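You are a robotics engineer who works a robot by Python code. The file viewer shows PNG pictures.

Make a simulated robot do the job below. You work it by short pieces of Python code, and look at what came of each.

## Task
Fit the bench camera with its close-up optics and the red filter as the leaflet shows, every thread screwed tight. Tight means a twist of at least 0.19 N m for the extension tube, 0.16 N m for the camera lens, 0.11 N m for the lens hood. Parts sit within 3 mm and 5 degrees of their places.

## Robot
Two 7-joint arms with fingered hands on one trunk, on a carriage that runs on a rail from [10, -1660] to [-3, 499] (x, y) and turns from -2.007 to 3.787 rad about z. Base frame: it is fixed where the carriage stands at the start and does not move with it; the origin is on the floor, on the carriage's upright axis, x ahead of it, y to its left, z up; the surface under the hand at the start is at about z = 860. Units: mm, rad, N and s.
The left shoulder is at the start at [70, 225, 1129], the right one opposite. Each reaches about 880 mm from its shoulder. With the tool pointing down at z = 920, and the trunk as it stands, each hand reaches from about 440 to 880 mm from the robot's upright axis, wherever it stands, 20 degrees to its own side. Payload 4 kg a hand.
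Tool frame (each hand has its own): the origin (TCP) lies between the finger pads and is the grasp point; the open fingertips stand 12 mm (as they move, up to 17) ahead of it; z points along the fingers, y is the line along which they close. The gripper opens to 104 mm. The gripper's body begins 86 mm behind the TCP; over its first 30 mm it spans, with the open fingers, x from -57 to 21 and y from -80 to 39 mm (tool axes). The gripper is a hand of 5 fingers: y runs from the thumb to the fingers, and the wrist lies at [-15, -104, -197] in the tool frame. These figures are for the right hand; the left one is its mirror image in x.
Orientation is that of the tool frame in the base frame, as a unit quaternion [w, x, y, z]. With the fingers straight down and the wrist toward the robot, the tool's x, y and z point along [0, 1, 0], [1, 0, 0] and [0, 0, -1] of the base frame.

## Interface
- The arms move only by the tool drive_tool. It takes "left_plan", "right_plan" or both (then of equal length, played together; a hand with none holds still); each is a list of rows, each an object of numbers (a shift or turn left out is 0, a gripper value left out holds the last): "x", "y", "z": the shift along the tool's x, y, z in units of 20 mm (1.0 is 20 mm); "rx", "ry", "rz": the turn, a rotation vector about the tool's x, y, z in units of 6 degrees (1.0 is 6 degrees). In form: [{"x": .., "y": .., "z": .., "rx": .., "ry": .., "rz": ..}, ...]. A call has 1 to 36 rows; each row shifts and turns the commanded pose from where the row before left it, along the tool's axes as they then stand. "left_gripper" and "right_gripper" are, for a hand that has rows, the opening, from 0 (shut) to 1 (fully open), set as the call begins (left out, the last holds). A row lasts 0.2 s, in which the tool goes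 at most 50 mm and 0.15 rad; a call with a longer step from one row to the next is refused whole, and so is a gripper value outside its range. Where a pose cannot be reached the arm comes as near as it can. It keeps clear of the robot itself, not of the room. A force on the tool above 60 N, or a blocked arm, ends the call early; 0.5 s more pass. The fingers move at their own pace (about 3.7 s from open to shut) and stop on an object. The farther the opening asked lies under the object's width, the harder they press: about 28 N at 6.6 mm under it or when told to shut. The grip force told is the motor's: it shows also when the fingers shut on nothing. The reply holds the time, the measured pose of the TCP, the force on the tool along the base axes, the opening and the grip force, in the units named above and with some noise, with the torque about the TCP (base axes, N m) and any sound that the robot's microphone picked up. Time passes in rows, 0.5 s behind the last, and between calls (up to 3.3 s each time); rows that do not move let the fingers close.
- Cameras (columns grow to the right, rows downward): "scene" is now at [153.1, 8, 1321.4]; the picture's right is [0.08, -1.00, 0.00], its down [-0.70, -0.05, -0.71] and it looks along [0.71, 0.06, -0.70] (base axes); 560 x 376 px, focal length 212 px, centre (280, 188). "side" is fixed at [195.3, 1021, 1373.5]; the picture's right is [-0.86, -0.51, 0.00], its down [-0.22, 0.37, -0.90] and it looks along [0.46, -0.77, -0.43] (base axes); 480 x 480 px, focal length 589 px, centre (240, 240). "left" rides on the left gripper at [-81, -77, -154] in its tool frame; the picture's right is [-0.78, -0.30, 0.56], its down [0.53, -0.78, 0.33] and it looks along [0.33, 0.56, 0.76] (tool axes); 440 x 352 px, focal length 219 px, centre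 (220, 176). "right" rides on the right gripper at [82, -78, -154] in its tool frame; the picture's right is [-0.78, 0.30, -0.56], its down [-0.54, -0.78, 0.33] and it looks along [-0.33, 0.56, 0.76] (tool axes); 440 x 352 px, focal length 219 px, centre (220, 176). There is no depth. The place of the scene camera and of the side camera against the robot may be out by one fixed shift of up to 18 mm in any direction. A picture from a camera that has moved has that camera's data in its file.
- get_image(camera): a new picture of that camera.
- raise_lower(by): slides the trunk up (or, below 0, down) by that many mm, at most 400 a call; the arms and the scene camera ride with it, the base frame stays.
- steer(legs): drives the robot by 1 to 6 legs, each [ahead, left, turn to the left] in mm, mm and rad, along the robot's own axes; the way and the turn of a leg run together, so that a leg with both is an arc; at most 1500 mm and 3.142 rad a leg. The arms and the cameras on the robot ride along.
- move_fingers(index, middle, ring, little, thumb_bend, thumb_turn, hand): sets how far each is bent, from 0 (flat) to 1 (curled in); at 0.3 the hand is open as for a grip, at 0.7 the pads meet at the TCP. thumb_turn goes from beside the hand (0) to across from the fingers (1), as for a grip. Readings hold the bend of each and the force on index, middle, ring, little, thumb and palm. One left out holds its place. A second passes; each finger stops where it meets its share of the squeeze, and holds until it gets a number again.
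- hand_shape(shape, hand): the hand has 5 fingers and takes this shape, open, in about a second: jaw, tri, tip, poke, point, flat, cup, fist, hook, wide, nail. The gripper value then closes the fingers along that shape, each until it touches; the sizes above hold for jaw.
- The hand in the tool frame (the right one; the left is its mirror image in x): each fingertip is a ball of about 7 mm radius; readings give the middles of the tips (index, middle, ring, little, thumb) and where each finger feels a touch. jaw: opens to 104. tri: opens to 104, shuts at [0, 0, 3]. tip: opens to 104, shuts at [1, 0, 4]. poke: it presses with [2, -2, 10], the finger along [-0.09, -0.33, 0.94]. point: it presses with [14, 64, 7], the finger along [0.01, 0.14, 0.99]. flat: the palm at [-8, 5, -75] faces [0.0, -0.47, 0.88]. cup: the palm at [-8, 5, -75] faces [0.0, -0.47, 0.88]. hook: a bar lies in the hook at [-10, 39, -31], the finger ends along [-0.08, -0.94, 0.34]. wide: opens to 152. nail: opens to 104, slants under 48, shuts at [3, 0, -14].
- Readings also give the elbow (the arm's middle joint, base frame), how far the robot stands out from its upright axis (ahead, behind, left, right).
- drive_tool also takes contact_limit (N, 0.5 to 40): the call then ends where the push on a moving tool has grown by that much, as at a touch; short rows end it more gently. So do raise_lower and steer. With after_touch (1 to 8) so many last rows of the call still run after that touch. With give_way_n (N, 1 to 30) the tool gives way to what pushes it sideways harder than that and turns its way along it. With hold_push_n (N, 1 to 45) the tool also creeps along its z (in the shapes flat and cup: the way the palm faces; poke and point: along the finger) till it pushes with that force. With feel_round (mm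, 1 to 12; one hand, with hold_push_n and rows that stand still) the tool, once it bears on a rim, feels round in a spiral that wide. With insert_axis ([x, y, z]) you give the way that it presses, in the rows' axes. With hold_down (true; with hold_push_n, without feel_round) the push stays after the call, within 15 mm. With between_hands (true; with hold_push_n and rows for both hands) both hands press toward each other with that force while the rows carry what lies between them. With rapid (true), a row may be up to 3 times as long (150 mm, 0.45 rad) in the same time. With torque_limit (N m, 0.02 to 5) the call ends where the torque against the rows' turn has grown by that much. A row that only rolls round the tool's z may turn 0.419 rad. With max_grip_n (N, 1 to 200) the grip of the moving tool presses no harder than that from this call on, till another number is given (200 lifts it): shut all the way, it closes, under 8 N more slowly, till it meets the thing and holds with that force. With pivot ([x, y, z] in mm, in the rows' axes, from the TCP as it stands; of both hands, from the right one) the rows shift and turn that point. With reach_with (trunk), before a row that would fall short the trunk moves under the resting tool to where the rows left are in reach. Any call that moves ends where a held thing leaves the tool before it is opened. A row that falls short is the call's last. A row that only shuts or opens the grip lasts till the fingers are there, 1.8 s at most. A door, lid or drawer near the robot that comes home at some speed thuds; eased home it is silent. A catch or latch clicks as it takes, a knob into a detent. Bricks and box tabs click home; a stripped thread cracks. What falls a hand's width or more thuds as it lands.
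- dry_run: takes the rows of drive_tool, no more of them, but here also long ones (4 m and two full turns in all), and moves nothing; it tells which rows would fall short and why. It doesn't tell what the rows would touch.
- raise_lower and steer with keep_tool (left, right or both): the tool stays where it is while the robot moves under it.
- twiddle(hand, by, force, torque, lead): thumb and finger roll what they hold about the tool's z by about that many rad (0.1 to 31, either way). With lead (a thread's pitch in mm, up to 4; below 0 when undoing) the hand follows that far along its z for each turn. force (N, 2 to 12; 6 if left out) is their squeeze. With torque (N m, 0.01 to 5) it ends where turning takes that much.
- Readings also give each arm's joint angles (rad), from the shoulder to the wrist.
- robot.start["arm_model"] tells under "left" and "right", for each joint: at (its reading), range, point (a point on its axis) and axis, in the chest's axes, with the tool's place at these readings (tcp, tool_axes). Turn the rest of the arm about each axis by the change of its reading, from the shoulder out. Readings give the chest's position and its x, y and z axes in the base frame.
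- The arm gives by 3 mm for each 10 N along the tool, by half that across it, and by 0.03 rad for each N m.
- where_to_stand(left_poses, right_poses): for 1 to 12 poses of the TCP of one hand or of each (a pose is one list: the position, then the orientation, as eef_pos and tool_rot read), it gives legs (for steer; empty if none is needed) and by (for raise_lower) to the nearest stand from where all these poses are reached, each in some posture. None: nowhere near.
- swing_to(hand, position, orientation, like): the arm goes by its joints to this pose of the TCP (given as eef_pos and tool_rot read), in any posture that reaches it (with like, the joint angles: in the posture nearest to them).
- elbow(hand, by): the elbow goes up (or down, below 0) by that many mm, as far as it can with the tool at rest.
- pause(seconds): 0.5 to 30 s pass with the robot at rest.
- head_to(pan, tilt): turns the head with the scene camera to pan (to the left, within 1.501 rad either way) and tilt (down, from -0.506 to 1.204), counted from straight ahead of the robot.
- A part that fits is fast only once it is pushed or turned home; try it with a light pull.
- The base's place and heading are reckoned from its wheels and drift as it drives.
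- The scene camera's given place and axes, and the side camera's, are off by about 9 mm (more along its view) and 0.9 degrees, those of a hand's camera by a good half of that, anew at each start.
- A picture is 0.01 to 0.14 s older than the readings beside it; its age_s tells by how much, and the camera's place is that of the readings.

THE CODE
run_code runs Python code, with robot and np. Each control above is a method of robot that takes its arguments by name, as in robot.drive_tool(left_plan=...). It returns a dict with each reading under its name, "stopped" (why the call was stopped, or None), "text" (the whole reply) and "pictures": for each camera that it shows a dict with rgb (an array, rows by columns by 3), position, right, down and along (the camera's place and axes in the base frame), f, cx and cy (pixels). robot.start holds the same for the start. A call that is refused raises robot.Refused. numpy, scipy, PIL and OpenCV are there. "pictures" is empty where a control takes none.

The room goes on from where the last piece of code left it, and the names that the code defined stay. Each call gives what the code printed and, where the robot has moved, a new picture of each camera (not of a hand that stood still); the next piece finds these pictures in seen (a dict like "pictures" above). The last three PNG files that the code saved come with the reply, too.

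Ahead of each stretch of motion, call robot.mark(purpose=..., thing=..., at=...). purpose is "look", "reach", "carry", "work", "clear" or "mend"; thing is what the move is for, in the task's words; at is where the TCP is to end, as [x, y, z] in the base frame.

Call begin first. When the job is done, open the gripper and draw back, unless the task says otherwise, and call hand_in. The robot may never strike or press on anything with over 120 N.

Request:
begin()

```text
The code runs in /workdir/runs/start0.
clock: 0.0
left_eef_pos: [458.3, 425.0, 1216.7]
left_tool_rot: [0.0, 0.707, 0.707, 0.0]
left_contact_force: [-0.4, 0.2, -0.5]
left_torque: [0.0, 0.04, -0.01]
left_opening: 103.8
left_grasp_force: 0.0
left_shape: jaw
left_bend: [0.3, 0.3, 0.3, 0.3, 0.3, 0.97]
left_finger forces: [0.0, 0.1, 0.1, 0.1, 0.0, 0.1]
left_fingertips: [[-6.5, 57.5, 3.6], [11.0, 59.0, 3.6], [28.4, 61.0, 0.2], [43.5, 57.2, -19.0], [-0.4, -58.8, 2.3]]
left_joint angles: [1.539, 1.169, -0.52, 1.742, 1.375, -2.011, 0.394]
left_elbow: [211.0, 535.4, 1141.2]
right_eef_pos: [634.3, -65.6, 1216.9]
right_tool_rot: [0.0, 0.707, 0.707, 0.001]
right_contact_force: [0.0, -0.4, 1.2]
right_torque: [0.03, 0.0, 0.02]
right_opening: 103.5
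right_grasp_force: 0.0
right_shape: jaw
right_bend: [0.3, 0.3, 0.3, 0.3, 0.3, 0.97]
right_finger forces: [0.1, 0.0, 0.0, 0.0, 0.0, 0.1]
right_fingertips: [[5.5, 57.9, 3.2], [-10.8, 58.2, 4.7], [-28.5, 59.1, 0.1], [-43.1, 57.3, -18.9], [0.2, -58.9, 1.3]]
right_joint angles: [1.923, 0.307, -1.222, 1.241, -1.92, 1.714, -2.283]
right_elbow: [378.3, -309.5, 1251.3]
trunk travel left (down, up): [-624.0, 316.0]
robot x, y, heading: [-1.9, 1.3, -0.001]
stands out: [711.0, 228.0, 720.0, 1881.0]
chest position: [0.4, -0.2, 1127.9]
chest axes: [[1.0, 0.0, 0.0], [0.0, 1.0, 0.0], [0.0, 0.0, 1.0]]
head pan, tilt: [0.077, 0.78]
at 0 s; pictures: scene, right, left, side
```

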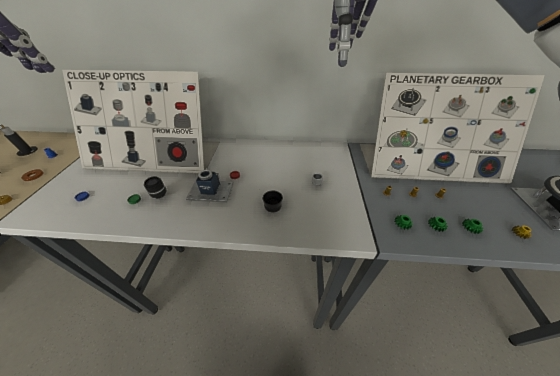

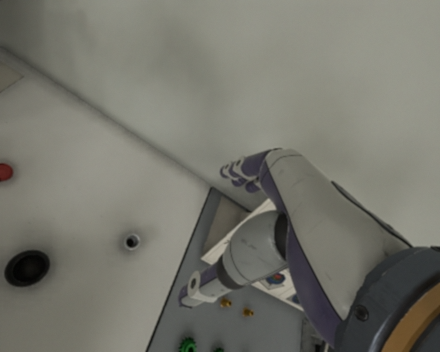

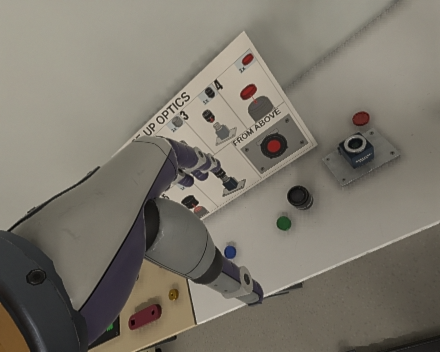

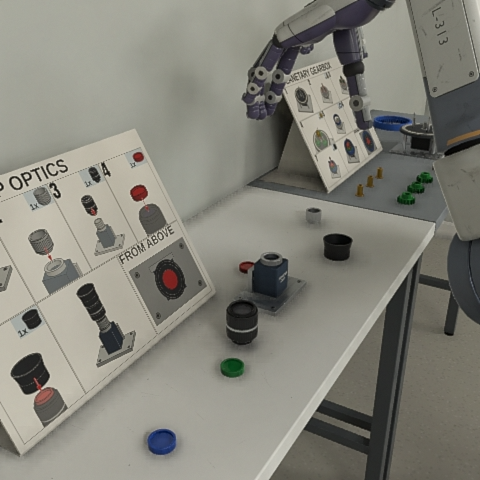

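```python
from PIL import Image
import cv2, os, json
print(robot.start.keys())
P=robot.start['pictures']
for k,v in P.items():
    print(k,{a:(b if a!='rgb' else b.shape) for a,b in v.items()})
print(robot.start['arm_model'])
def crop(p,box,s,name):
    im=Image.fromarray(p['rgb'] if isinstance(p,dict) else p).crop(box)
    im=im.resize((int(im.width*s),int(im.height*s)),Image.BICUBIC); im.save(name)
crop(P['scene'],(55,60,215,180),7,'a.png')
crop(P['side'],(0,120,240,460),4,'b.png')
crop(P['left'],(130,20,420,270),4,'c.png')
```

```text
dict_keys(['stopped', 'text', 'clock', 'left_eef_pos', 'left_tool_rot', 'left_contact_force', 'left_torque', 'left_opening', 'left_grasp_force', 'left_shape', 'left_bend', 'left_finger forces', 'left_fingertips', 'left_joint angles', 'left_elbow', 'right_eef_pos', 'right_tool_rot', 'right_contact_force', 'right_torque', 'right_opening', 'right_grasp_force', 'right_shape', 'right_bend', 'right_finger forces', 'right_fingertips', 'right_joint angles', 'right_elbow', 'trunk travel left (down, up)', 'robot x, y, heading', 'stands out', 'chest position', 'chest axes', 'head pan, tilt', 'pictures', 'arm_model'])
scene {'position': array([ 153.1,    8. , 1321.4]), 'right': array([ 0.0774, -0.997 ,  0.    ]), 'down': array([-0.7016, -0.0544, -0.7105]), 'along': array([ 0.7083,  0.055 , -0.7037]), 'f': 212.2, 'cx': 280.0, 'cy': 188.0, 'age_s': 0.11, 'rgb': (376, 560, 3)}
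right {'position': array([ 556.1,   15.2, 1370. ]), 'right': array([ 0.2958, -0.7762,  0.5568]), 'down': array([-0.7774, -0.5343, -0.3319]), 'along': array([ 0.5551, -0.3347, -0.7615]), 'f': 218.8, 'cx': 220.0, 'cy': 176.0, 'age_s': 0.093, 'rgb': (352, 440, 3)}
left {'position': array([ 381.6,  342.6, 1368.7]), 'right': array([-0.2946, -0.7764, -0.5572]), 'down': array([-0.7771,  0.5339, -0.333 ]), 'along': array([ 0.556 ,  0.3349, -0.7607]), 'f': 218.8, 'cx': 220.0, 'cy': 176.0, 'age_s': 0.089, 'rgb': (352, 440, 3)}
side {'position': array([ 195.3, 1021. , 1373.5]), 'right': array([-0.8579, -0.5138,  0.    ]), 'down': array([-0.2205,  0.3683, -0.9032]), 'along': array([ 0.464 , -0.7749, -0.4292]), 'f': 589.4, 'cx': 240.0, 'cy': 240.0, 'age_s': 0.103, 'rgb': (480, 480, 3)}
{'left': {'at': [1.53868, 1.1692, -0.51993, 1.74166, 1.37584, -2.0101, 0.39462], 'range': [[-1.15192, 2.96706], [-0.40143, 2.56563], [-2.56563, 2.56563], [0.03491, 2.51327], [-2.86234, 2.86234], [-2.00713, 2.00713], [-3.00197, 3.00197]], 'point': [[70.0, 155.0, 0.0], [70.0, 225.0, 0.0], [109.8, 318.9, -1.3], [212.5, 534.1, 12.8], [264.0, 515.9, 101.7], [353.5, 440.3, 285.0], [386.6, 440.3, 241.1]], 'axis': [[0.0, -1.0, 0.0], [0.0321, 0.0, 0.9995], [-0.3906, -0.9205, 0.0125], [0.7825, -0.3392, -0.5222], [-0.4115, 0.3478, -0.8424], [-0.3069, -0.9232, -0.2312], [-0.6017, 0.0, 0.7987]], 'slides': [False, False, False, False, False, False, False], 'tcp': [457.9, 425.3, 87.8], 'tool_axes': [[-0.0001, 1.0, 0.0], [1.0, 0.0001, -0.0002], [-0.0002, 0.0, -1.0]]}, 'right': {'at': [1.92388, 0.30735, -1.22208, 1.24128, -1.92021, 1.71426, -2.28237], 'range': [[-1.15192, 2.96706], [-0.40143, 2.56563], [-2.56563, 2.56563], [0.03491, 2.51327], [-2.86234, 2.86234], [-2.00713, 2.00713], [-3.00197, 3.00197]], 'point': [[70.0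, -155.0, 0.0], [70.0, -225.0, 0.0], [161.2, -255.9, 33.6], [377.0, -309.9, 120.5], [437.0, -244.7, 175.5], [530.6, -81.6, 285.0], [563.7, -81.5, 241.1]], 'axis': [[0.0, -1.0, 0.0], [0.3459, 0.0, -0.9383], [0.8943, -0.3025, 0.3297], [-0.422, -0.3258, 0.846], [0.43, 0.7496, 0.5031], [-0.6054, 0.6528, -0.4553], [0.6015, 0.0005, -0.7989]], 'slides': [False, False, False, False, False, False, False], 'tcp': [634.9, -66.5, 87.7], 'tool_axes': [[-0.0005, 1.0, 0.0002], [1.0, 0.0005, -0.0004], [-0.0004, 0.0002, -1.0]]}}
at 0 s; pictures: a.png, b.png, c.png
```

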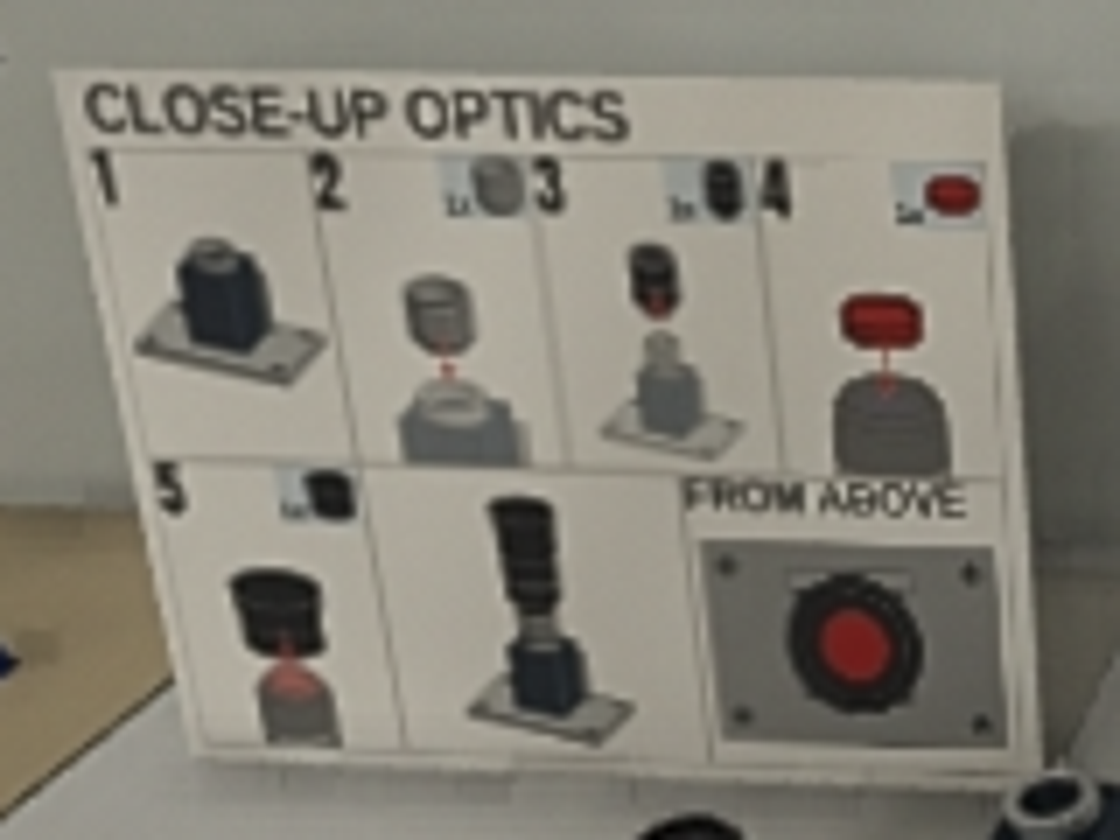

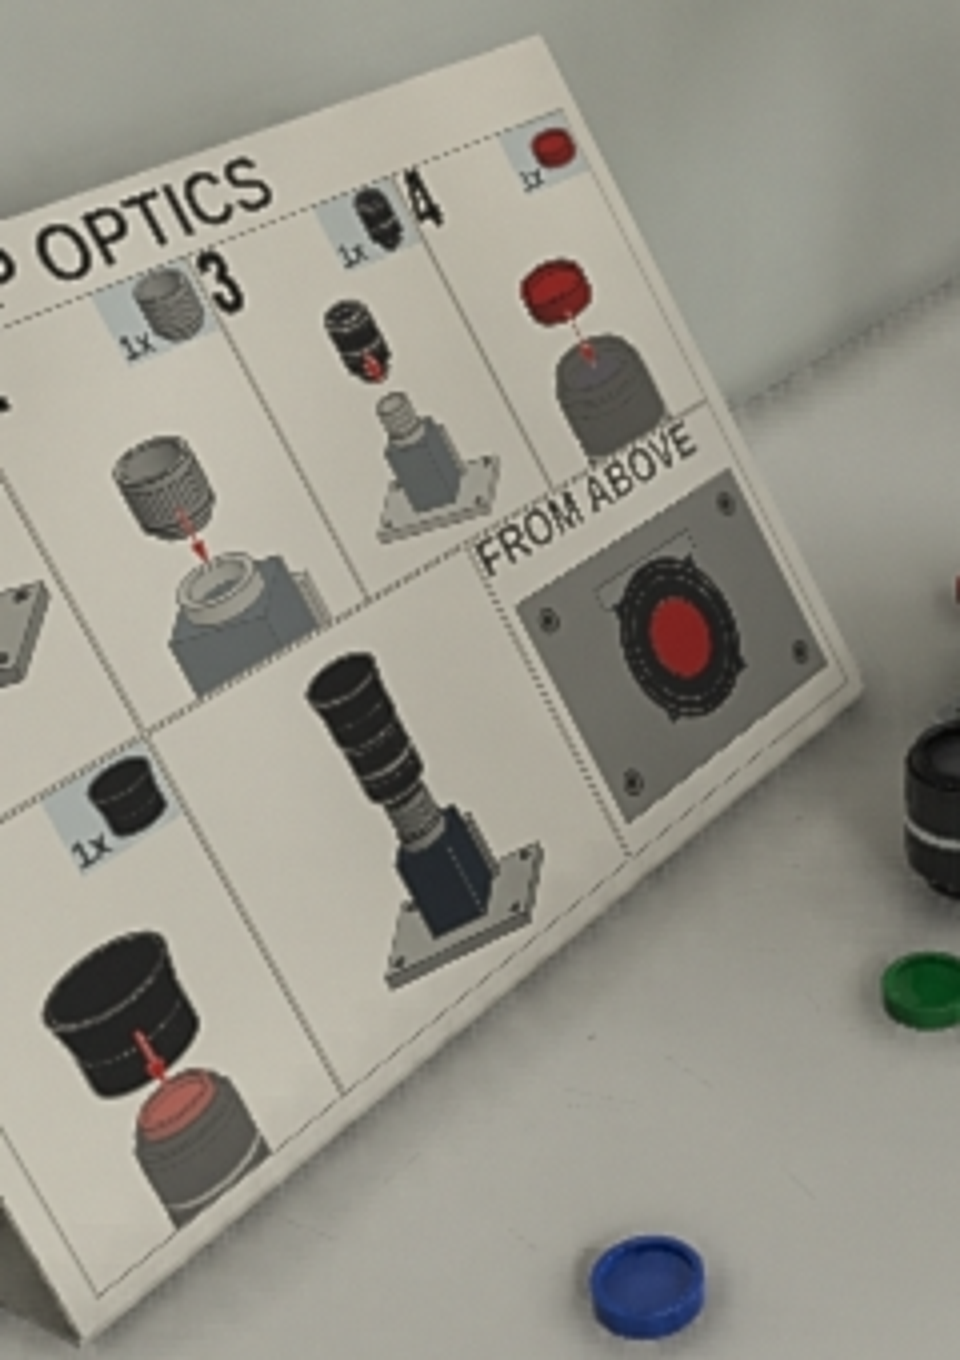

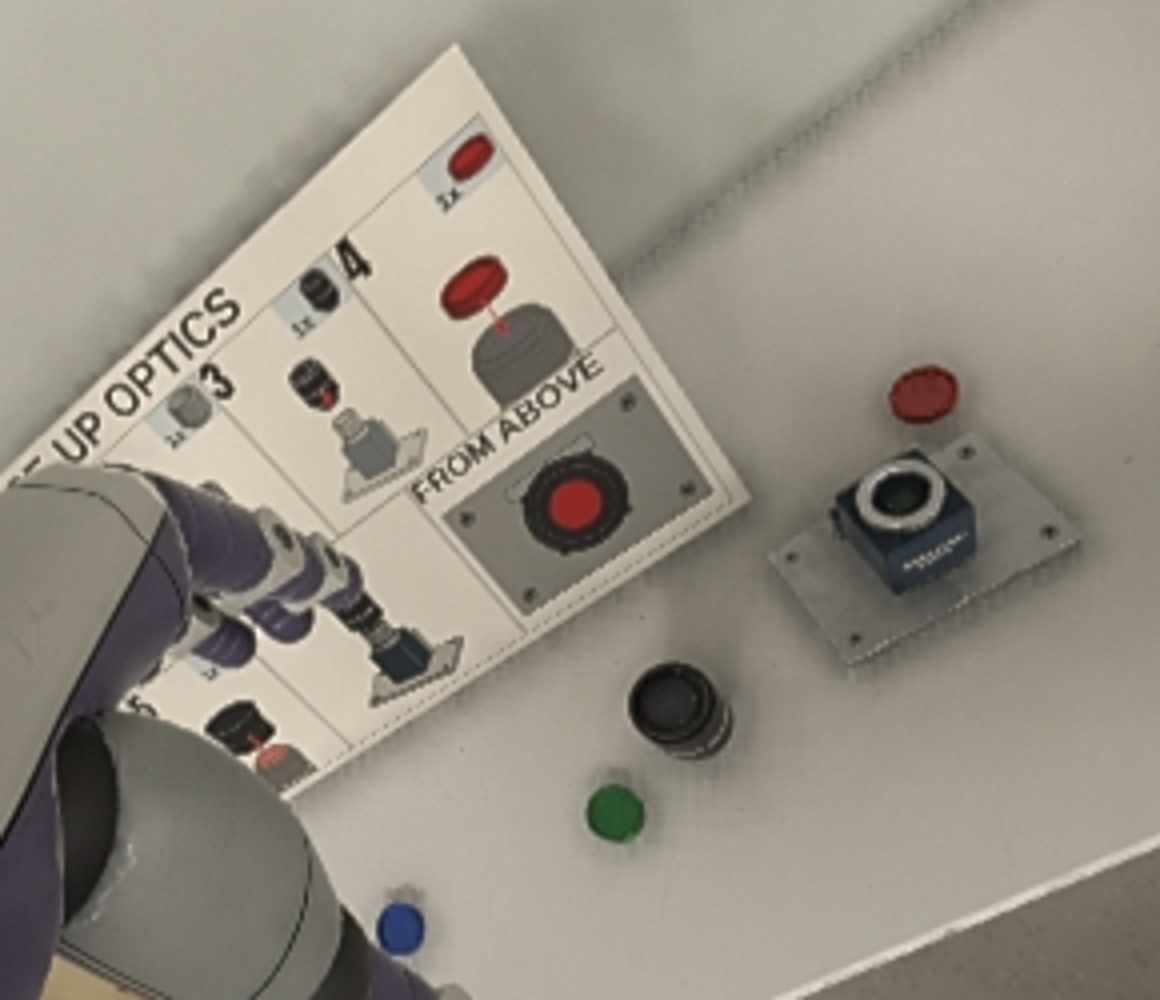

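```python
def avg(cam,n=8):
    L=[]
    for i in range(n):
        r=robot.get_image(camera=cam); p=r['pictures'][cam]; L.append(p['rgb'].astype(float))
    q=dict(p); q['rgb']=np.clip(np.mean(L,0),0,255).round().astype(np.uint8); q['fl']=np.mean(L,0)
    return q,r
A={}
for c in ['scene','side','left','right']:
    A[c],r=avg(c)
    print(c,r.get('clock'),A[c]['position'])
print(r['text'])
def cropg(p,box,s,name,step=10,gam=1.0):
    rgb=p['rgb'] if isinstance(p,dict) else p
    rgb=(255*(rgb/255.)**gam).astype(np.uint8)
    im=Image.fromarray(rgb).crop(box)
    im=np.array(im.resize((int(im.width*s),int(im.height*s)),Image.BICUBIC))
    for x in range((box[0]//step+1)*step,box[2],step):
        X=int((x-box[0])*s); cv2.line(im,(X,0),(X,8),(255,255,0),1); cv2.putText(im,str(x),(X-12,20),0,0.4,(255,255,0),1)
    for y in range((box[1]//step+1)*step,box[3],step):
        Y=int((y-box[1])*s); cv2.line(im,(0,Y),(8,Y),(255,255,0),1); cv2.putText(im,str(y),(10,Y+4),0,0.4,(255,255,0),1)
    if name: Image.fromarray(im).save(name)
    return im
cropg(A['side'],(205,195,365,385),6,'a.png',gam=0.7)
cropg(A['scene'],(120,160,335,225),6,'b.png',gam=0.7)
cropg(A['right'],(0,150,160,300),6,'c.png',gam=0.7)
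```

```text
scene None [ 153.1    8.  1321.4]
side None [ 195.3 1021.  1373.5]
left None [ 381.6  342.6 1368.7]
right None [ 556.1   15.2 1370. ]
taken
at 0 s; pictures: a.png, b.png, c.png
```

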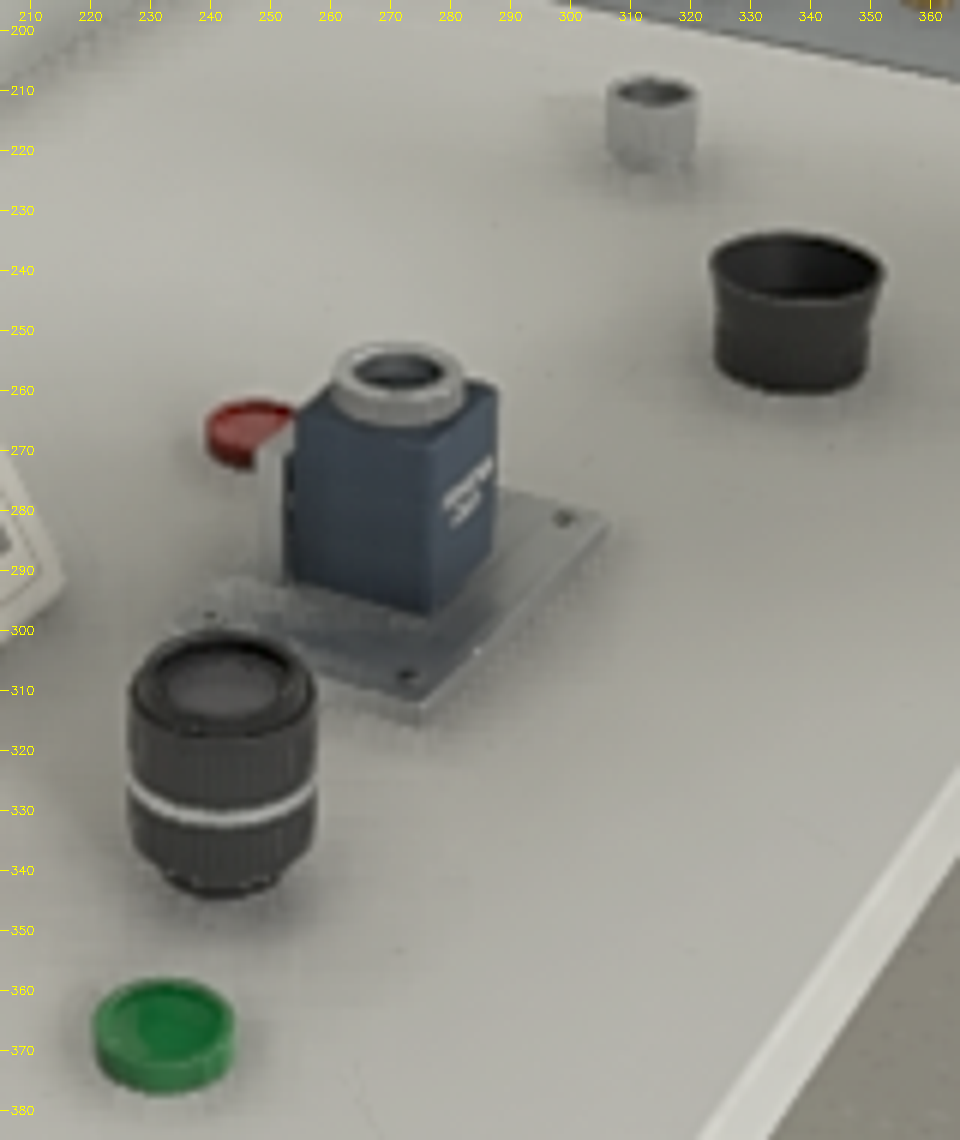

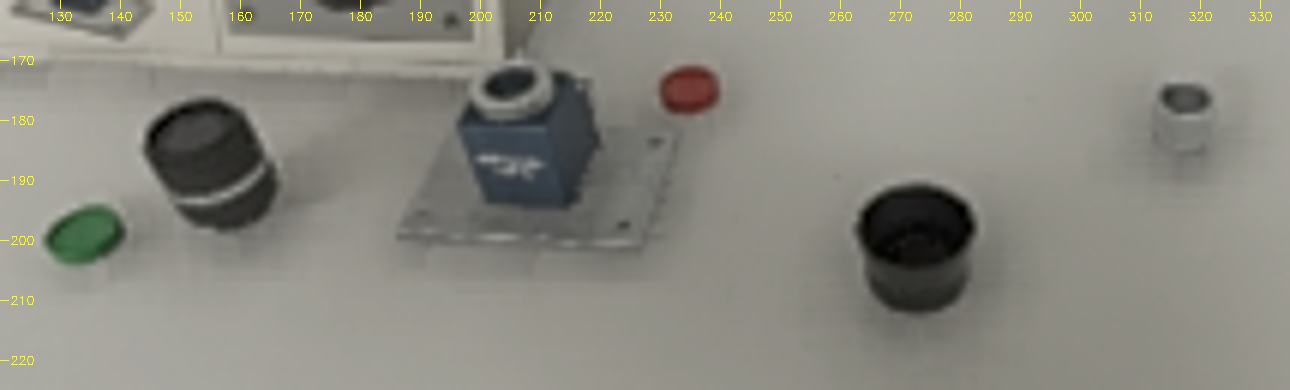

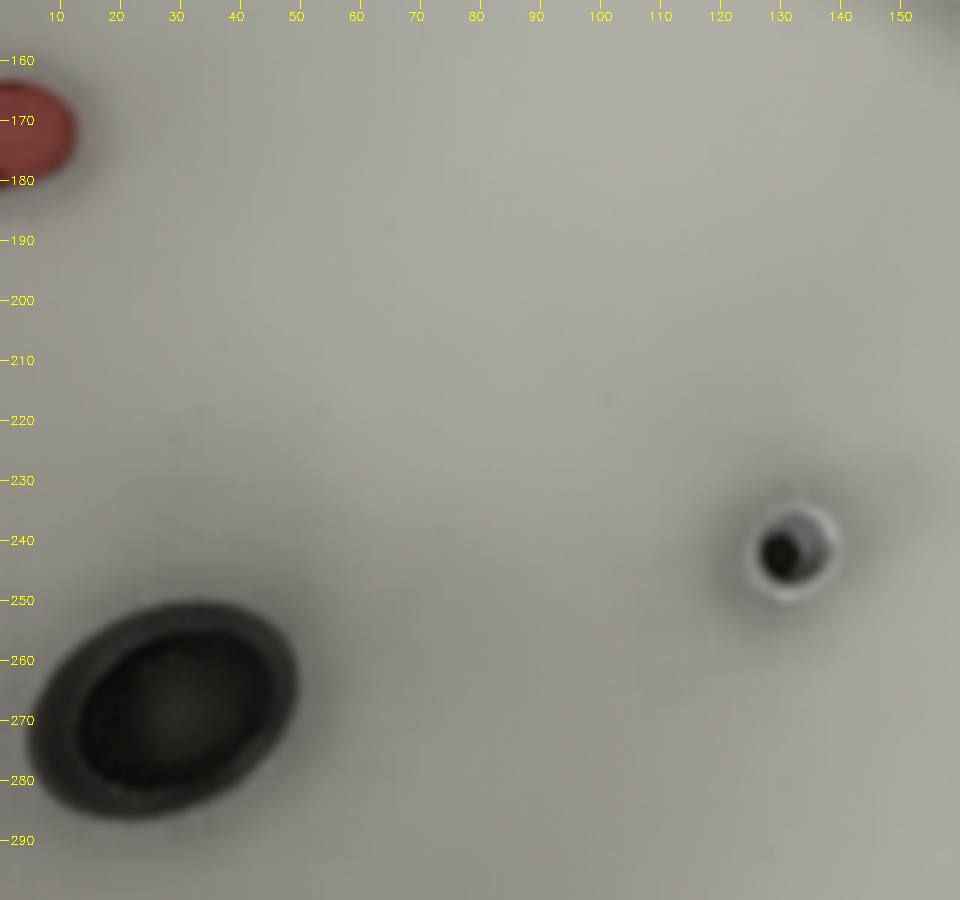

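```python
def ray(p,u,v):
    d=np.array(p['along'])+np.array(p['right'])*(u-p['cx'])/p['f']+np.array(p['down'])*(v-p['cy'])/p['f']
    return np.array(p['position'],float),d/np.linalg.norm(d)
def onz(p,u,v,z):
    o,d=ray(p,u,v); return o+d*(z-o[2])/d[2]
def proj(p,X):
    X=np.atleast_2d(X)-np.array(p['position']); z=X@np.array(p['along'])
    return np.c_[p['cx']+p['f']*(X@np.array(p['right']))/z,p['cy']+p['f']*(X@np.array(p['down']))/z]
def tri(obs):
    M=np.zeros((3,3));b=np.zeros(3);R=[]
    for p,u,v in obs:
        o,d=ray(p,u,v);Q=np.eye(3)-np.outer(d,d);M+=Q;b+=Q@o;R.append((Q,o))
    X=np.linalg.solve(M,b);return X.round(1),[round(float(np.linalg.norm(Q@(X-o))),1) for Q,o in R]
S,D,Lc,Rc=A['scene'],A['side'],A['left'],A['right']
print('mount',tri([(S,205.2,174.0),(D,271.4,256.8),(Lc,355,143.3)]))
print('tube top',tri([(S,317.5,176.3),(D,313.7,210.3),(Rc,132.3,241.5)]))
print('hood top',tri([(S,272.7,197.8),(D,337.8,239.6),(Rc,27.3,268.2)]))
print('lens top',tri([(S,152.6,181.7),(D,242.2,308.7),(Lc,297.5,196)]))
print('red',tri([(S,234.9,174.3),(D,247.7,265.7),(Lc,361.2,118.4)]))
print('green',tri([(S,133.8,198.4),(D,232.2,365.2),(Lc,284,223)]))
cropg(A['left'],(265,100,410,240),8,'a.png',gam=0.7)
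cropg(A['side'],(0,140,160,310),7,'b.png',gam=0.7)
cropg(A['side'],(0,270,160,440),7,'c.png',gam=0.7)
```

```text
mount (array([589.5, 251.9, 930.1]), [2.5, 5.9, 4.5])
tube top (array([653.7, -67.2, 885.8]), [2.8, 7.9, 6.4])
hood top (array([548.7,  58.8, 892.9]), [2.9, 6.4, 4.1])
lens top (array([559.9, 395.4, 916.9]), [2.2, 6.0, 5.0])
red (array([666. , 195. , 865.8]), [1.7, 7.4, 6.3])
green (array([537.2, 459.4, 867.9]), [4.0, 6.3, 5.5])
at 0 s; pictures: a.png, b.png, c.png
```

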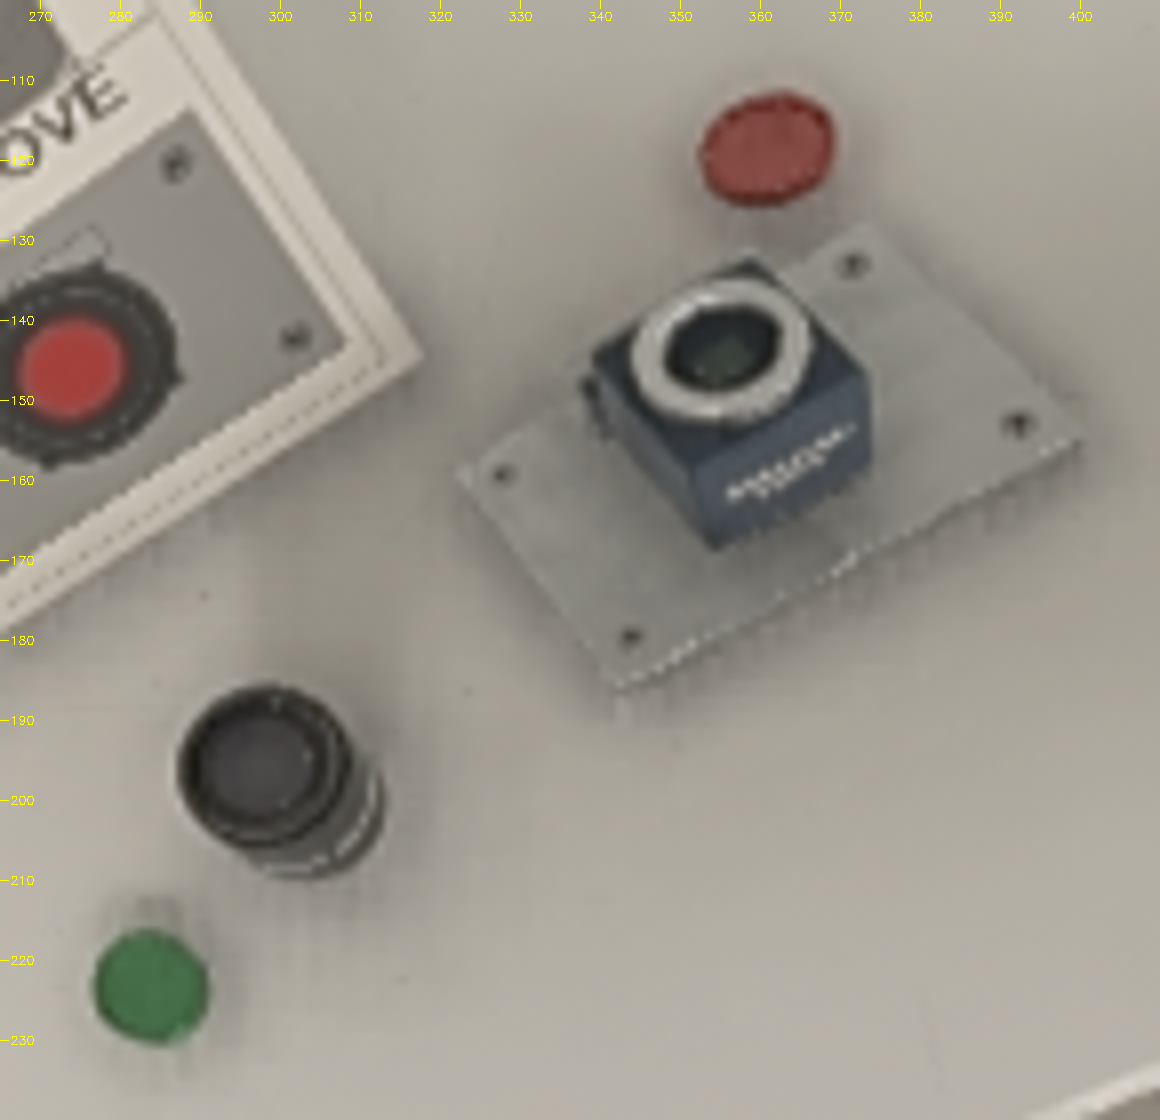

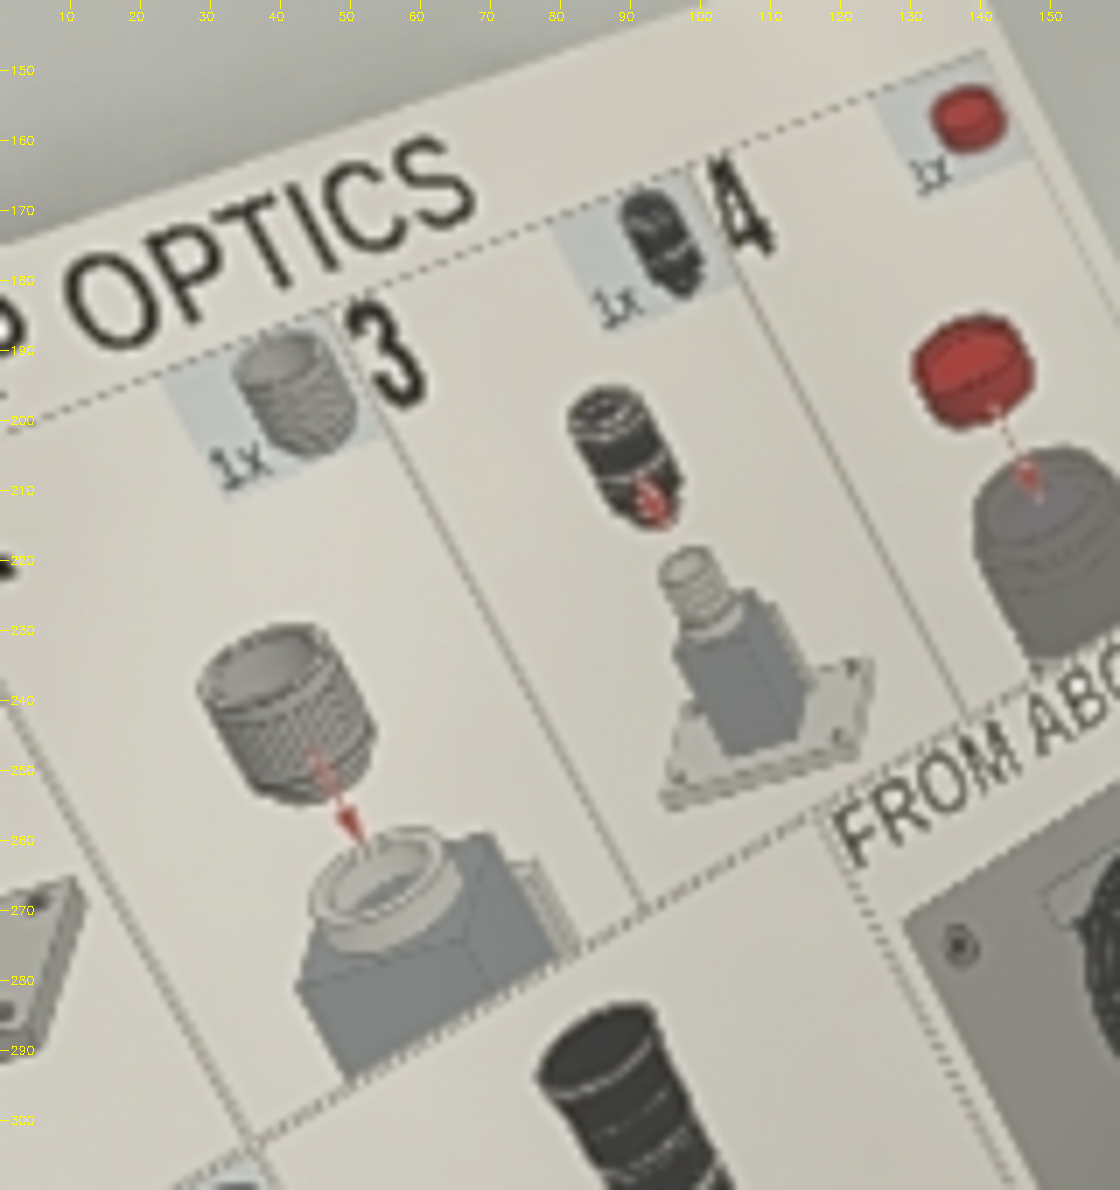

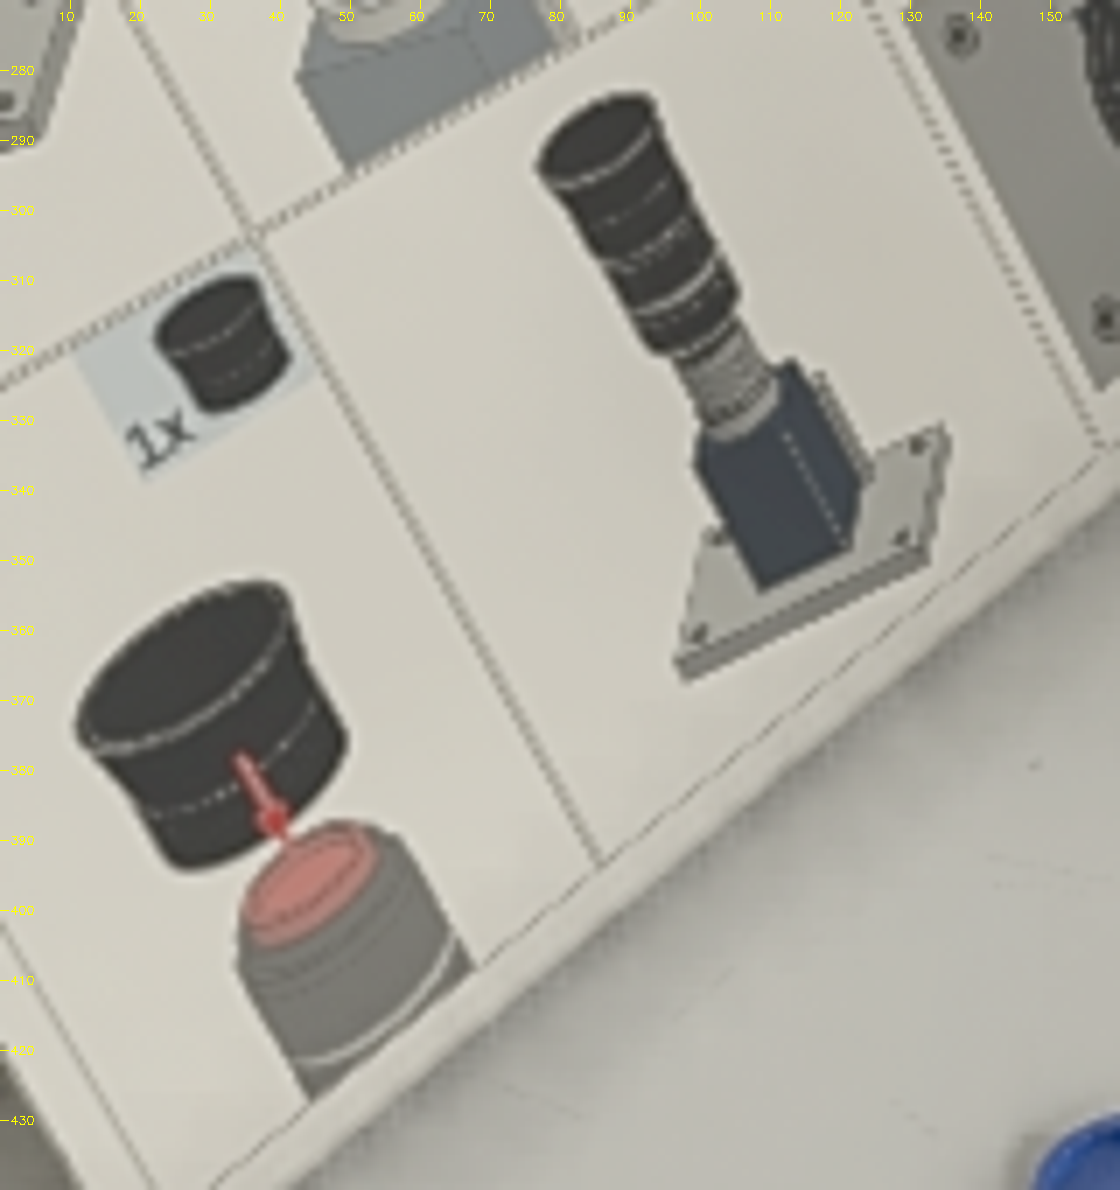

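```python
from scipy.spatial.transform import Rotation as Rot
def q2R(q): return Rot.from_quat([q[1],q[2],q[3],q[0]]).as_matrix()
def R2q(R):
    q=Rot.from_matrix(R).as_quat(); return [q[3],q[0],q[1],q[2]]
R0=np.array([[0,1,0],[1,0,0],[0,0,-1.]])
def Ry(deg): return Rot.from_euler('z',deg,degrees=True).as_matrix()@R0
def rows_from(poses):
    out=[]
    for (p0,Ra),(p1,Rb) in zip(poses[:-1],poses[1:]):
        d=Ra.T@(np.array(p1,float)-np.array(p0,float))/20; w=np.degrees(Rot.from_matrix(Ra.T@Rb).as_rotvec())/6
        out.append(dict(x=float(d[0]),y=float(d[1]),z=float(d[2]),rx=float(w[0]),ry=float(w[1]),rz=float(w[2])))
    return out
st=robot.start
print('leaflet LR',tri([(S,204,172),(D,216,292),(Lc,317.7,144.3)]),'TR',tri([(S,198,71.3),(D,135.5,128.5),(Lc,244.2,31)]))
pr=(np.array(st['right_eef_pos']),q2R(st['right_tool_rot']))
pl=(np.array(st['left_eef_pos']),q2R(st['left_tool_rot']))
M=np.array([589,252,945.])
seq=[pr,([654,-67,980],Ry(20)),([654,-67,880],Ry(20)),([654,-67,980],Ry(20)),(M+[0,0,35],Ry(40)),(M,Ry(40))]+[(M,Ry(a)) for a in (60,75,90,105,120,90,40,20,5,-10,-25,-40)]
r=robot.dry_run(right_plan=rows_from(seq)); print(r['text'])
M=np.array([589,252,990.])
seq=[pl,([560,395,990],Ry(0)),([560,395,900],Ry(0)),([560,395,1020],Ry(0)),(M+[0,0,35],Ry(0)),(M,Ry(0))]+[(M,Ry(a)) for a in (30,60,75,90,105,120,90,40,0,-25,-50,-75,-100)]
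r=robot.dry_run(left_plan=rows_from(seq)); print(r['text'])
print([m for m in dir(robot) if not m.startswith('_')])
```

```text
leaflet LR (array([669., 299., 864.]), [1.6, 5.4, 5.9]) TR (array([ 818.7,  301.4, 1123.5]), [2.3, 5.4, 7.4])
right hand would fall short: row 7, 8, 9, 10, 11, 12, 14, 15, 16, 17 (row 7: joint 7 at its end (1 is at the shoulder); short by 2.0 mm and 0.279 rad; no clear posture reaches the last pose from here; it does with the tool turned by [0.524, 0.052, 0.0] rad about the base axes; with reach_with the robot looks for a place from which the rows are in reach)
right fingertips at the last pose, as now bent (base frame): [[637.0, 218.0, 941.0], [627.0, 204.0, 940.0], [616.0, 191.0, 944.0], [605.0, 181.0, 963.0], [544.0, 289.0, 942.0]]
every row is in reach
left fingertips at the last pose, as now bent (base frame): [[573.0, 196.0, 987.0], [589.0, 192.0, 986.0], [606.0, 188.0, 990.0], [621.0, 189.0, 1009.0], [599.0, 310.0, 988.0]]
['Refused', 'start']
at 0 s; pictures: scene, side
```

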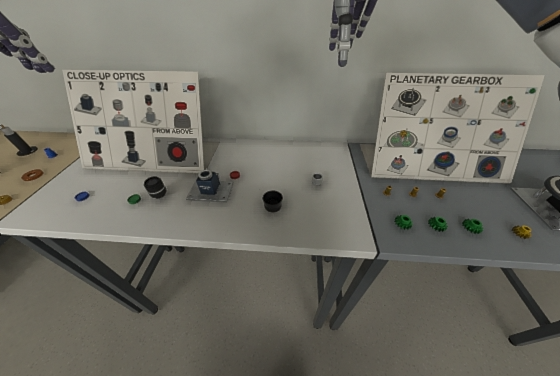

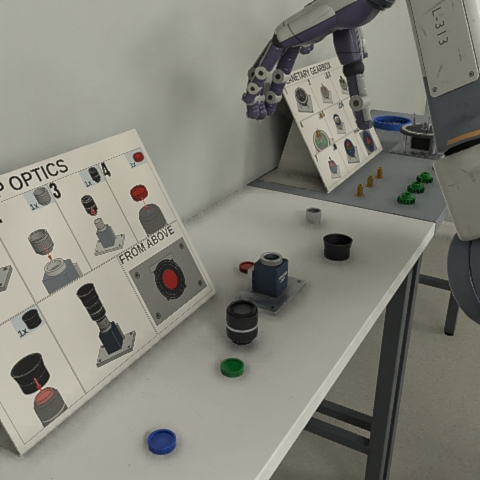

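```python
from scipy.spatial.transform import Slerp
def smooth_path(pts,Ra,Rb,n=None,rad=40,vmax=45,wmax=0.13,rot_span=(0,1)):
    pts=[np.array(p,float) for p in pts]
    dense=[pts[0]]
    for i in range(1,len(pts)-1):
        a,b,c=pts[i-1],pts[i],pts[i+1]
        r1=min(rad,np.linalg.norm(b-a)*(0.5 if i>1 else 0.8)); r2=min(rad,np.linalg.norm(c-b)*(0.5 if i<len(pts)-2 else 0.9))
        p0=b+(a-b)/np.linalg.norm(a-b)*r1; p2=b+(c-b)/np.linalg.norm(c-b)*r2
        for t in np.linspace(0,1,20): dense.append((1-t)**2*p0+2*t*(1-t)*b+t*t*p2)
    dense.append(pts[-1]); dense=np.array(dense)
    s=np.r_[0,np.cumsum(np.linalg.norm(np.diff(dense,axis=0),axis=1))]; L=s[-1]
    ang=Rot.from_matrix(Ra.T@Rb).magnitude()
    if n is None: n=int(min(36,max(2,np.ceil(max(L/vmax,ang/wmax/(rot_span[1]-rot_span[0]))*1.57))))
    u=(1-np.cos(np.linspace(0,np.pi,n+1)))/2
    sl=Slerp([0,1],Rot.from_matrix([Ra,Rb]))
    out=[]
    for t in u:
        p=np.array([np.interp(t*L,s,dense[:,k]) for k in range(3)]) if L>1e-9 else pts[0]
        out.append((p,sl(float(np.clip((t-rot_span[0])/(rot_span[1]-rot_span[0]),0,1))).as_matrix()))
    return out
LP=smooth_path([pl[0],[654,-67,960]],pl[1],Ry(-20),n=20)
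RP=smooth_path([pr[0],[500,-370,1217]],pr[1],Ry(-10),n=14); RP=RP+[RP[-1]]*6
r=robot.dry_run(left_plan=rows_from(LP),right_plan=rows_from(RP)); print(r['text'])
seq=[pl,([560,170,1090],Ry(-10)),([654,-67,960],Ry(-20)),([654,-67,880],Ry(-20)),([654,-67,980],Ry(-20)),([589,252,980],Ry(0)),([589,252,940],Ry(0)),([589,252,1060],Ry(0)),([666,195,1000],Ry(-20)),([666,195,875],Ry(-20)),([666,195,875],Ry(20)),([666,195,875],Ry(55)),([549,59,1000],Ry(-10)),([549,59,880],Ry(-10))]
rs=[pr]+[RP[-1]]*(len(seq)-1)
r=robot.dry_run(left_plan=rows_from(seq),right_plan=rows_from(rs)); print(r['text'])
```

```text
every row is in reach
left fingertips at the last pose, as now bent (base frame): [[706.0, -92.0, 957.0], [713.0, -76.0, 956.0], [720.0, -61.0, 960.0], [722.0, -46.0, 979.0], [598.0, -46.0, 958.0]]
right fingertips at the last pose, as now bent (base frame): [[559.0, -375.0, 1214.0], [557.0, -392.0, 1213.0], [554.0, -409.0, 1217.0], [550.0, -423.0, 1236.0], [443.0, -361.0, 1215.0]]
every row is in reach
left fingertips at the last pose, as now bent (base frame): [[605.0, 43.0, 877.0], [609.0, 60.0, 876.0], [613.0, 76.0, 880.0], [612.0, 92.0, 899.0], [491.0, 69.0, 878.0]]
right fingertips at the last pose, as now bent (base frame): [[559.0, -375.0, 1214.0], [557.0, -392.0, 1213.0], [554.0, -409.0, 1217.0], [550.0, -423.0, 1236.0], [443.0, -361.0, 1215.0]]
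at 0 s; pictures: scene, side
```

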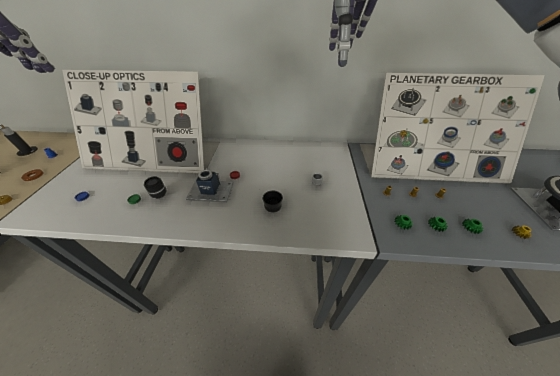

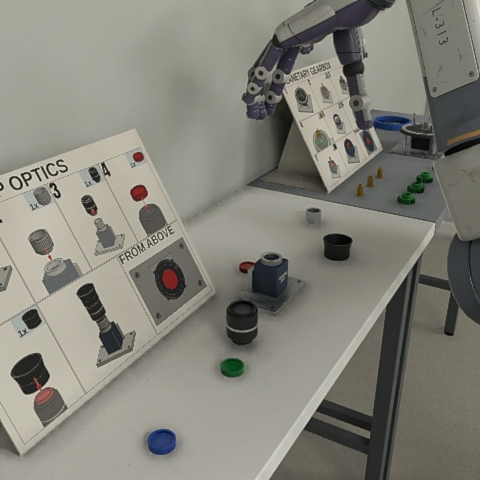

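```python
LOG=[]
def show(r,full=False):
    LOG.append(r)
    global last; last=r
    if full: print(r['text']); return
    for ln in r['text'].split('\n'):
        if ln.startswith(('right_','trunk travel','stands out','chest axes','head pan','robot x','left_elbow','left_shape')): continue
        print(ln)
robot.mark(purpose='reach',thing='extension tube',at=[654,-67,880])
r=robot.hand_shape(shape='tip',hand='left'); show(r)
cmd=(np.array([458.2,425.1,1216.7]),R0.copy())
LP=smooth_path([cmd[0],[654,-67,950]],cmd[1],Ry(-20),n=20)
r=robot.drive_tool(left_plan=rows_from(LP),right_plan=rows_from(RP),left_gripper=0.55); cmd=LP[-1]
show(r,True)
```

```text
clock: 0.9
left_eef_pos: [458.2, 425.0, 1216.8]
left_tool_rot: [0.0, 0.707, 0.707, 0.0]
left_contact_force: [-0.2, 0.5, -0.1]
left_torque: [-0.03, 0.05, 0.0]
left_opening: 103.2
left_grasp_force: 0.0
left_bend: [0.31, 0.9, 0.92, 0.92, 0.3, 0.97]
left_finger forces: [0.0, 0.0, 0.0, 0.1, 0.0, 0.0]
left_fingertips: [[-0.8, 58.5, 2.8], [9.2, -3.4, -43.3], [25.4, -8.1, -50.4], [36.0, -9.2, -55.2], [-0.4, -58.8, 2.3]]
left_joint angles: [1.539, 1.169, -0.52, 1.742, 1.375, -2.011, 0.394]
chest position: [0.4, -0.2, 1127.9]
clock: 5.3
left_eef_pos: [653.6, -67.5, 950.1]
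left_tool_rot: [0.0, 0.819, 0.574, 0.0]
left_contact_force: [-0.5, 0.4, 0.4]
left_torque: [-0.01, 0.02, -0.03]
left_opening: 56.2
left_grasp_force: 0.0
left_shape: tip
left_bend: [0.48, 0.93, 0.95, 0.96, 0.49, 1.0]
left_finger forces: [0.1, 0.0, 0.0, 0.0, 0.0, 0.0]
left_fingertips: [[-0.2, 36.0, 4.2], [8.5, -4.3, -46.1], [25.1, -6.6, -55.5], [35.9, -8.1, -61.1], [0.0, -36.0, 2.1]]
left_joint angles: [1.388, 0.138, -1.232, 1.314, 0.866, -1.347, 0.759]
left_elbow: [404.5, 252.3, 1073.8]
right_eef_pos: [499.5, -369.2, 1218.2]
right_tool_rot: [0.001, 0.766, 0.643, 0.0]
right_contact_force: [0.2, -0.9, 0.0]
right_torque: [0.02, 0.01, -0.01]
right_opening: 103.5
right_grasp_force: 0.1
right_shape: jaw
right_bend: [0.3, 0.3, 0.3, 0.3, 0.3, 0.97]
right_finger forces: [0.0, 0.1, 0.1, 0.0, 0.1, 0.0]
right_fingertips: [[5.5, 57.9, 3.2], [-10.8, 58.2, 4.7], [-28.5, 59.1, 0.1], [-43.1, 57.3, -18.9], [0.2, -58.9, 1.3]]
right_joint angles: [1.96, 1.124, -1.138, 1.744, -1.735, 1.848, -2.436]
right_elbow: [218.1, -524.0, 1198.3]
left joints allow a turn about the tool's z of: [1.396, -1.396]
right joints allow a turn about the tool's z of: [1.745, -0.524]
trunk travel left (down, up): [-624.0, 316.0]
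robot x, y, heading: [-1.9, 1.3, -0.001]
stands out: [706.0, 228.0, 720.0, 1881.0]
chest position: [0.4, -0.3, 1127.4]
chest axes: [[1.0, 0.0, 0.0], [0.0, 1.0, 0.0001], [0.0, -0.0001, 1.0]]
head pan, tilt: [0.077, 0.78]
at 5 s; pictures: scene, right, left, side
```

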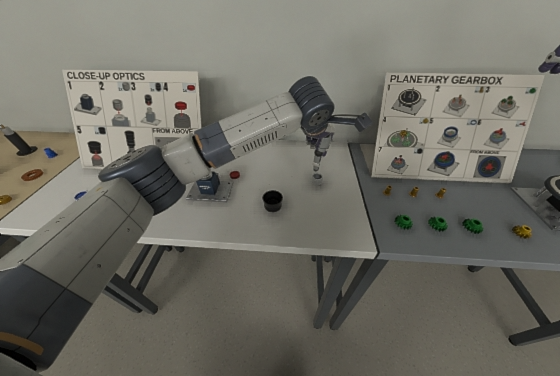

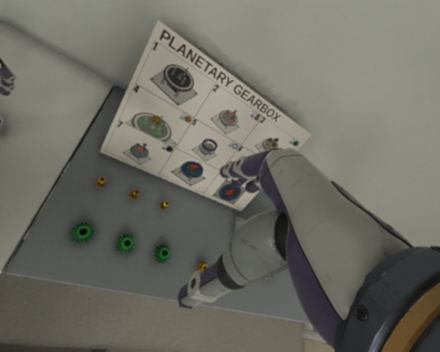

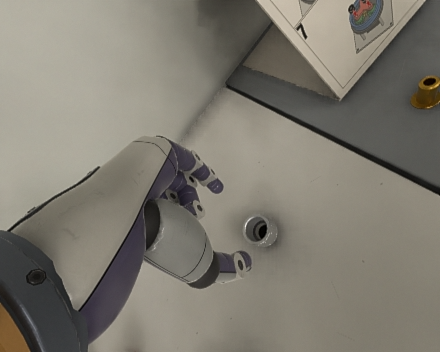

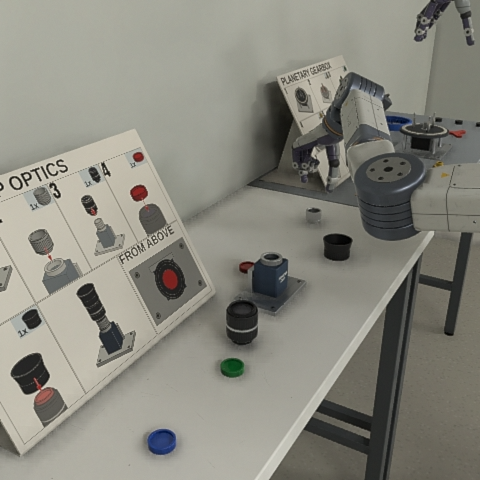

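```python
V={}
V['S0'],V['D0'],V['L0'],V['R0']=S,D,Lc,Rc
def snap(name,cam='left',n=8):
    p,_=avg(cam,n); p['cam']=cam
    p['tcp']=np.array(last['left_eef_pos']); p['R']=q2R(last['left_tool_rot']); p['tips']=np.array(last['left_fingertips'])
    V[name]=p; return p
for k,c in zip(['S0','D0','L0','R0'],['scene','side','left','right']):
    V[k]['cam']=c; V[k]['tcp']=pl[0]; V[k]['R']=pl[1]; V[k]['tips']=np.array(st['left_fingertips'])
p=snap('L1'); snap('S1','scene'); snap('D1','side'); snap('R1','right')
def camR(p): return np.array([p['right'],p['down'],p['along']]).T
for k in ['L0','L1']:
    q=V[k]; print(k,q['R'].T@(q['position']-q['tcp']),(q['R'].T@camR(q)).round(4).tolist())
    print(proj(q,q['tcp']+q['tips'][[0,4]]@q['R'].T))
print(proj(p,[653.7,-67.2,885.8]))
for k in ['S1','D1','S0','D0']:
    q=V[k];print(k,q['position'],proj(q,q['tcp']+q['tips'][[0,4]]@q['R'].T))
cropg(p,(190,165,295,285),9,'a.png',gam=0.8)
cropg(V['D1'],(285,150,355,230),12,'b.png',gam=0.8)
cropg(V['S1'],(295,135,345,195),14,'c.png',gam=0.8)
```

```text
L0 [ -82.4  -76.7 -152. ] [[-0.7764, 0.5339, 0.3349], [-0.2946, -0.7771, 0.556], [0.5572, 0.333, 0.7607]]
[[208.21464231 164.0290522 ]
 [244.08340305 290.85127043]]
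L1 [ -81.32459707  -77.50270906 -153.        ] [[-0.7769, 0.5323, 0.3362], [-0.2937, -0.7789, 0.5541], [0.5568, 0.3318, 0.7615]]
[[210.78469775 183.233086  ]
 [234.26729222 257.08431855]]
[[252.28171234 227.20546067]]
S1 [ 153.1    7.9 1321. ] [[322.93525315 153.53271995]
 [315.66424355 166.77839514]]
D1 [ 195.3 1021.  1373.5] [[306.87579974 180.46258534]
 [331.70557905 188.68577023]]
S0 [ 153.1    8.  1321.4] [[ 52.58285816  68.76903525]
 [-28.32372818  95.01261208]]
D0 [ 195.3 1021.  1373.5] [[269.80232113 112.80998276]
 [363.73470119 125.94372222]]
at 5 s; pictures: a.png, b.png, c.png
```

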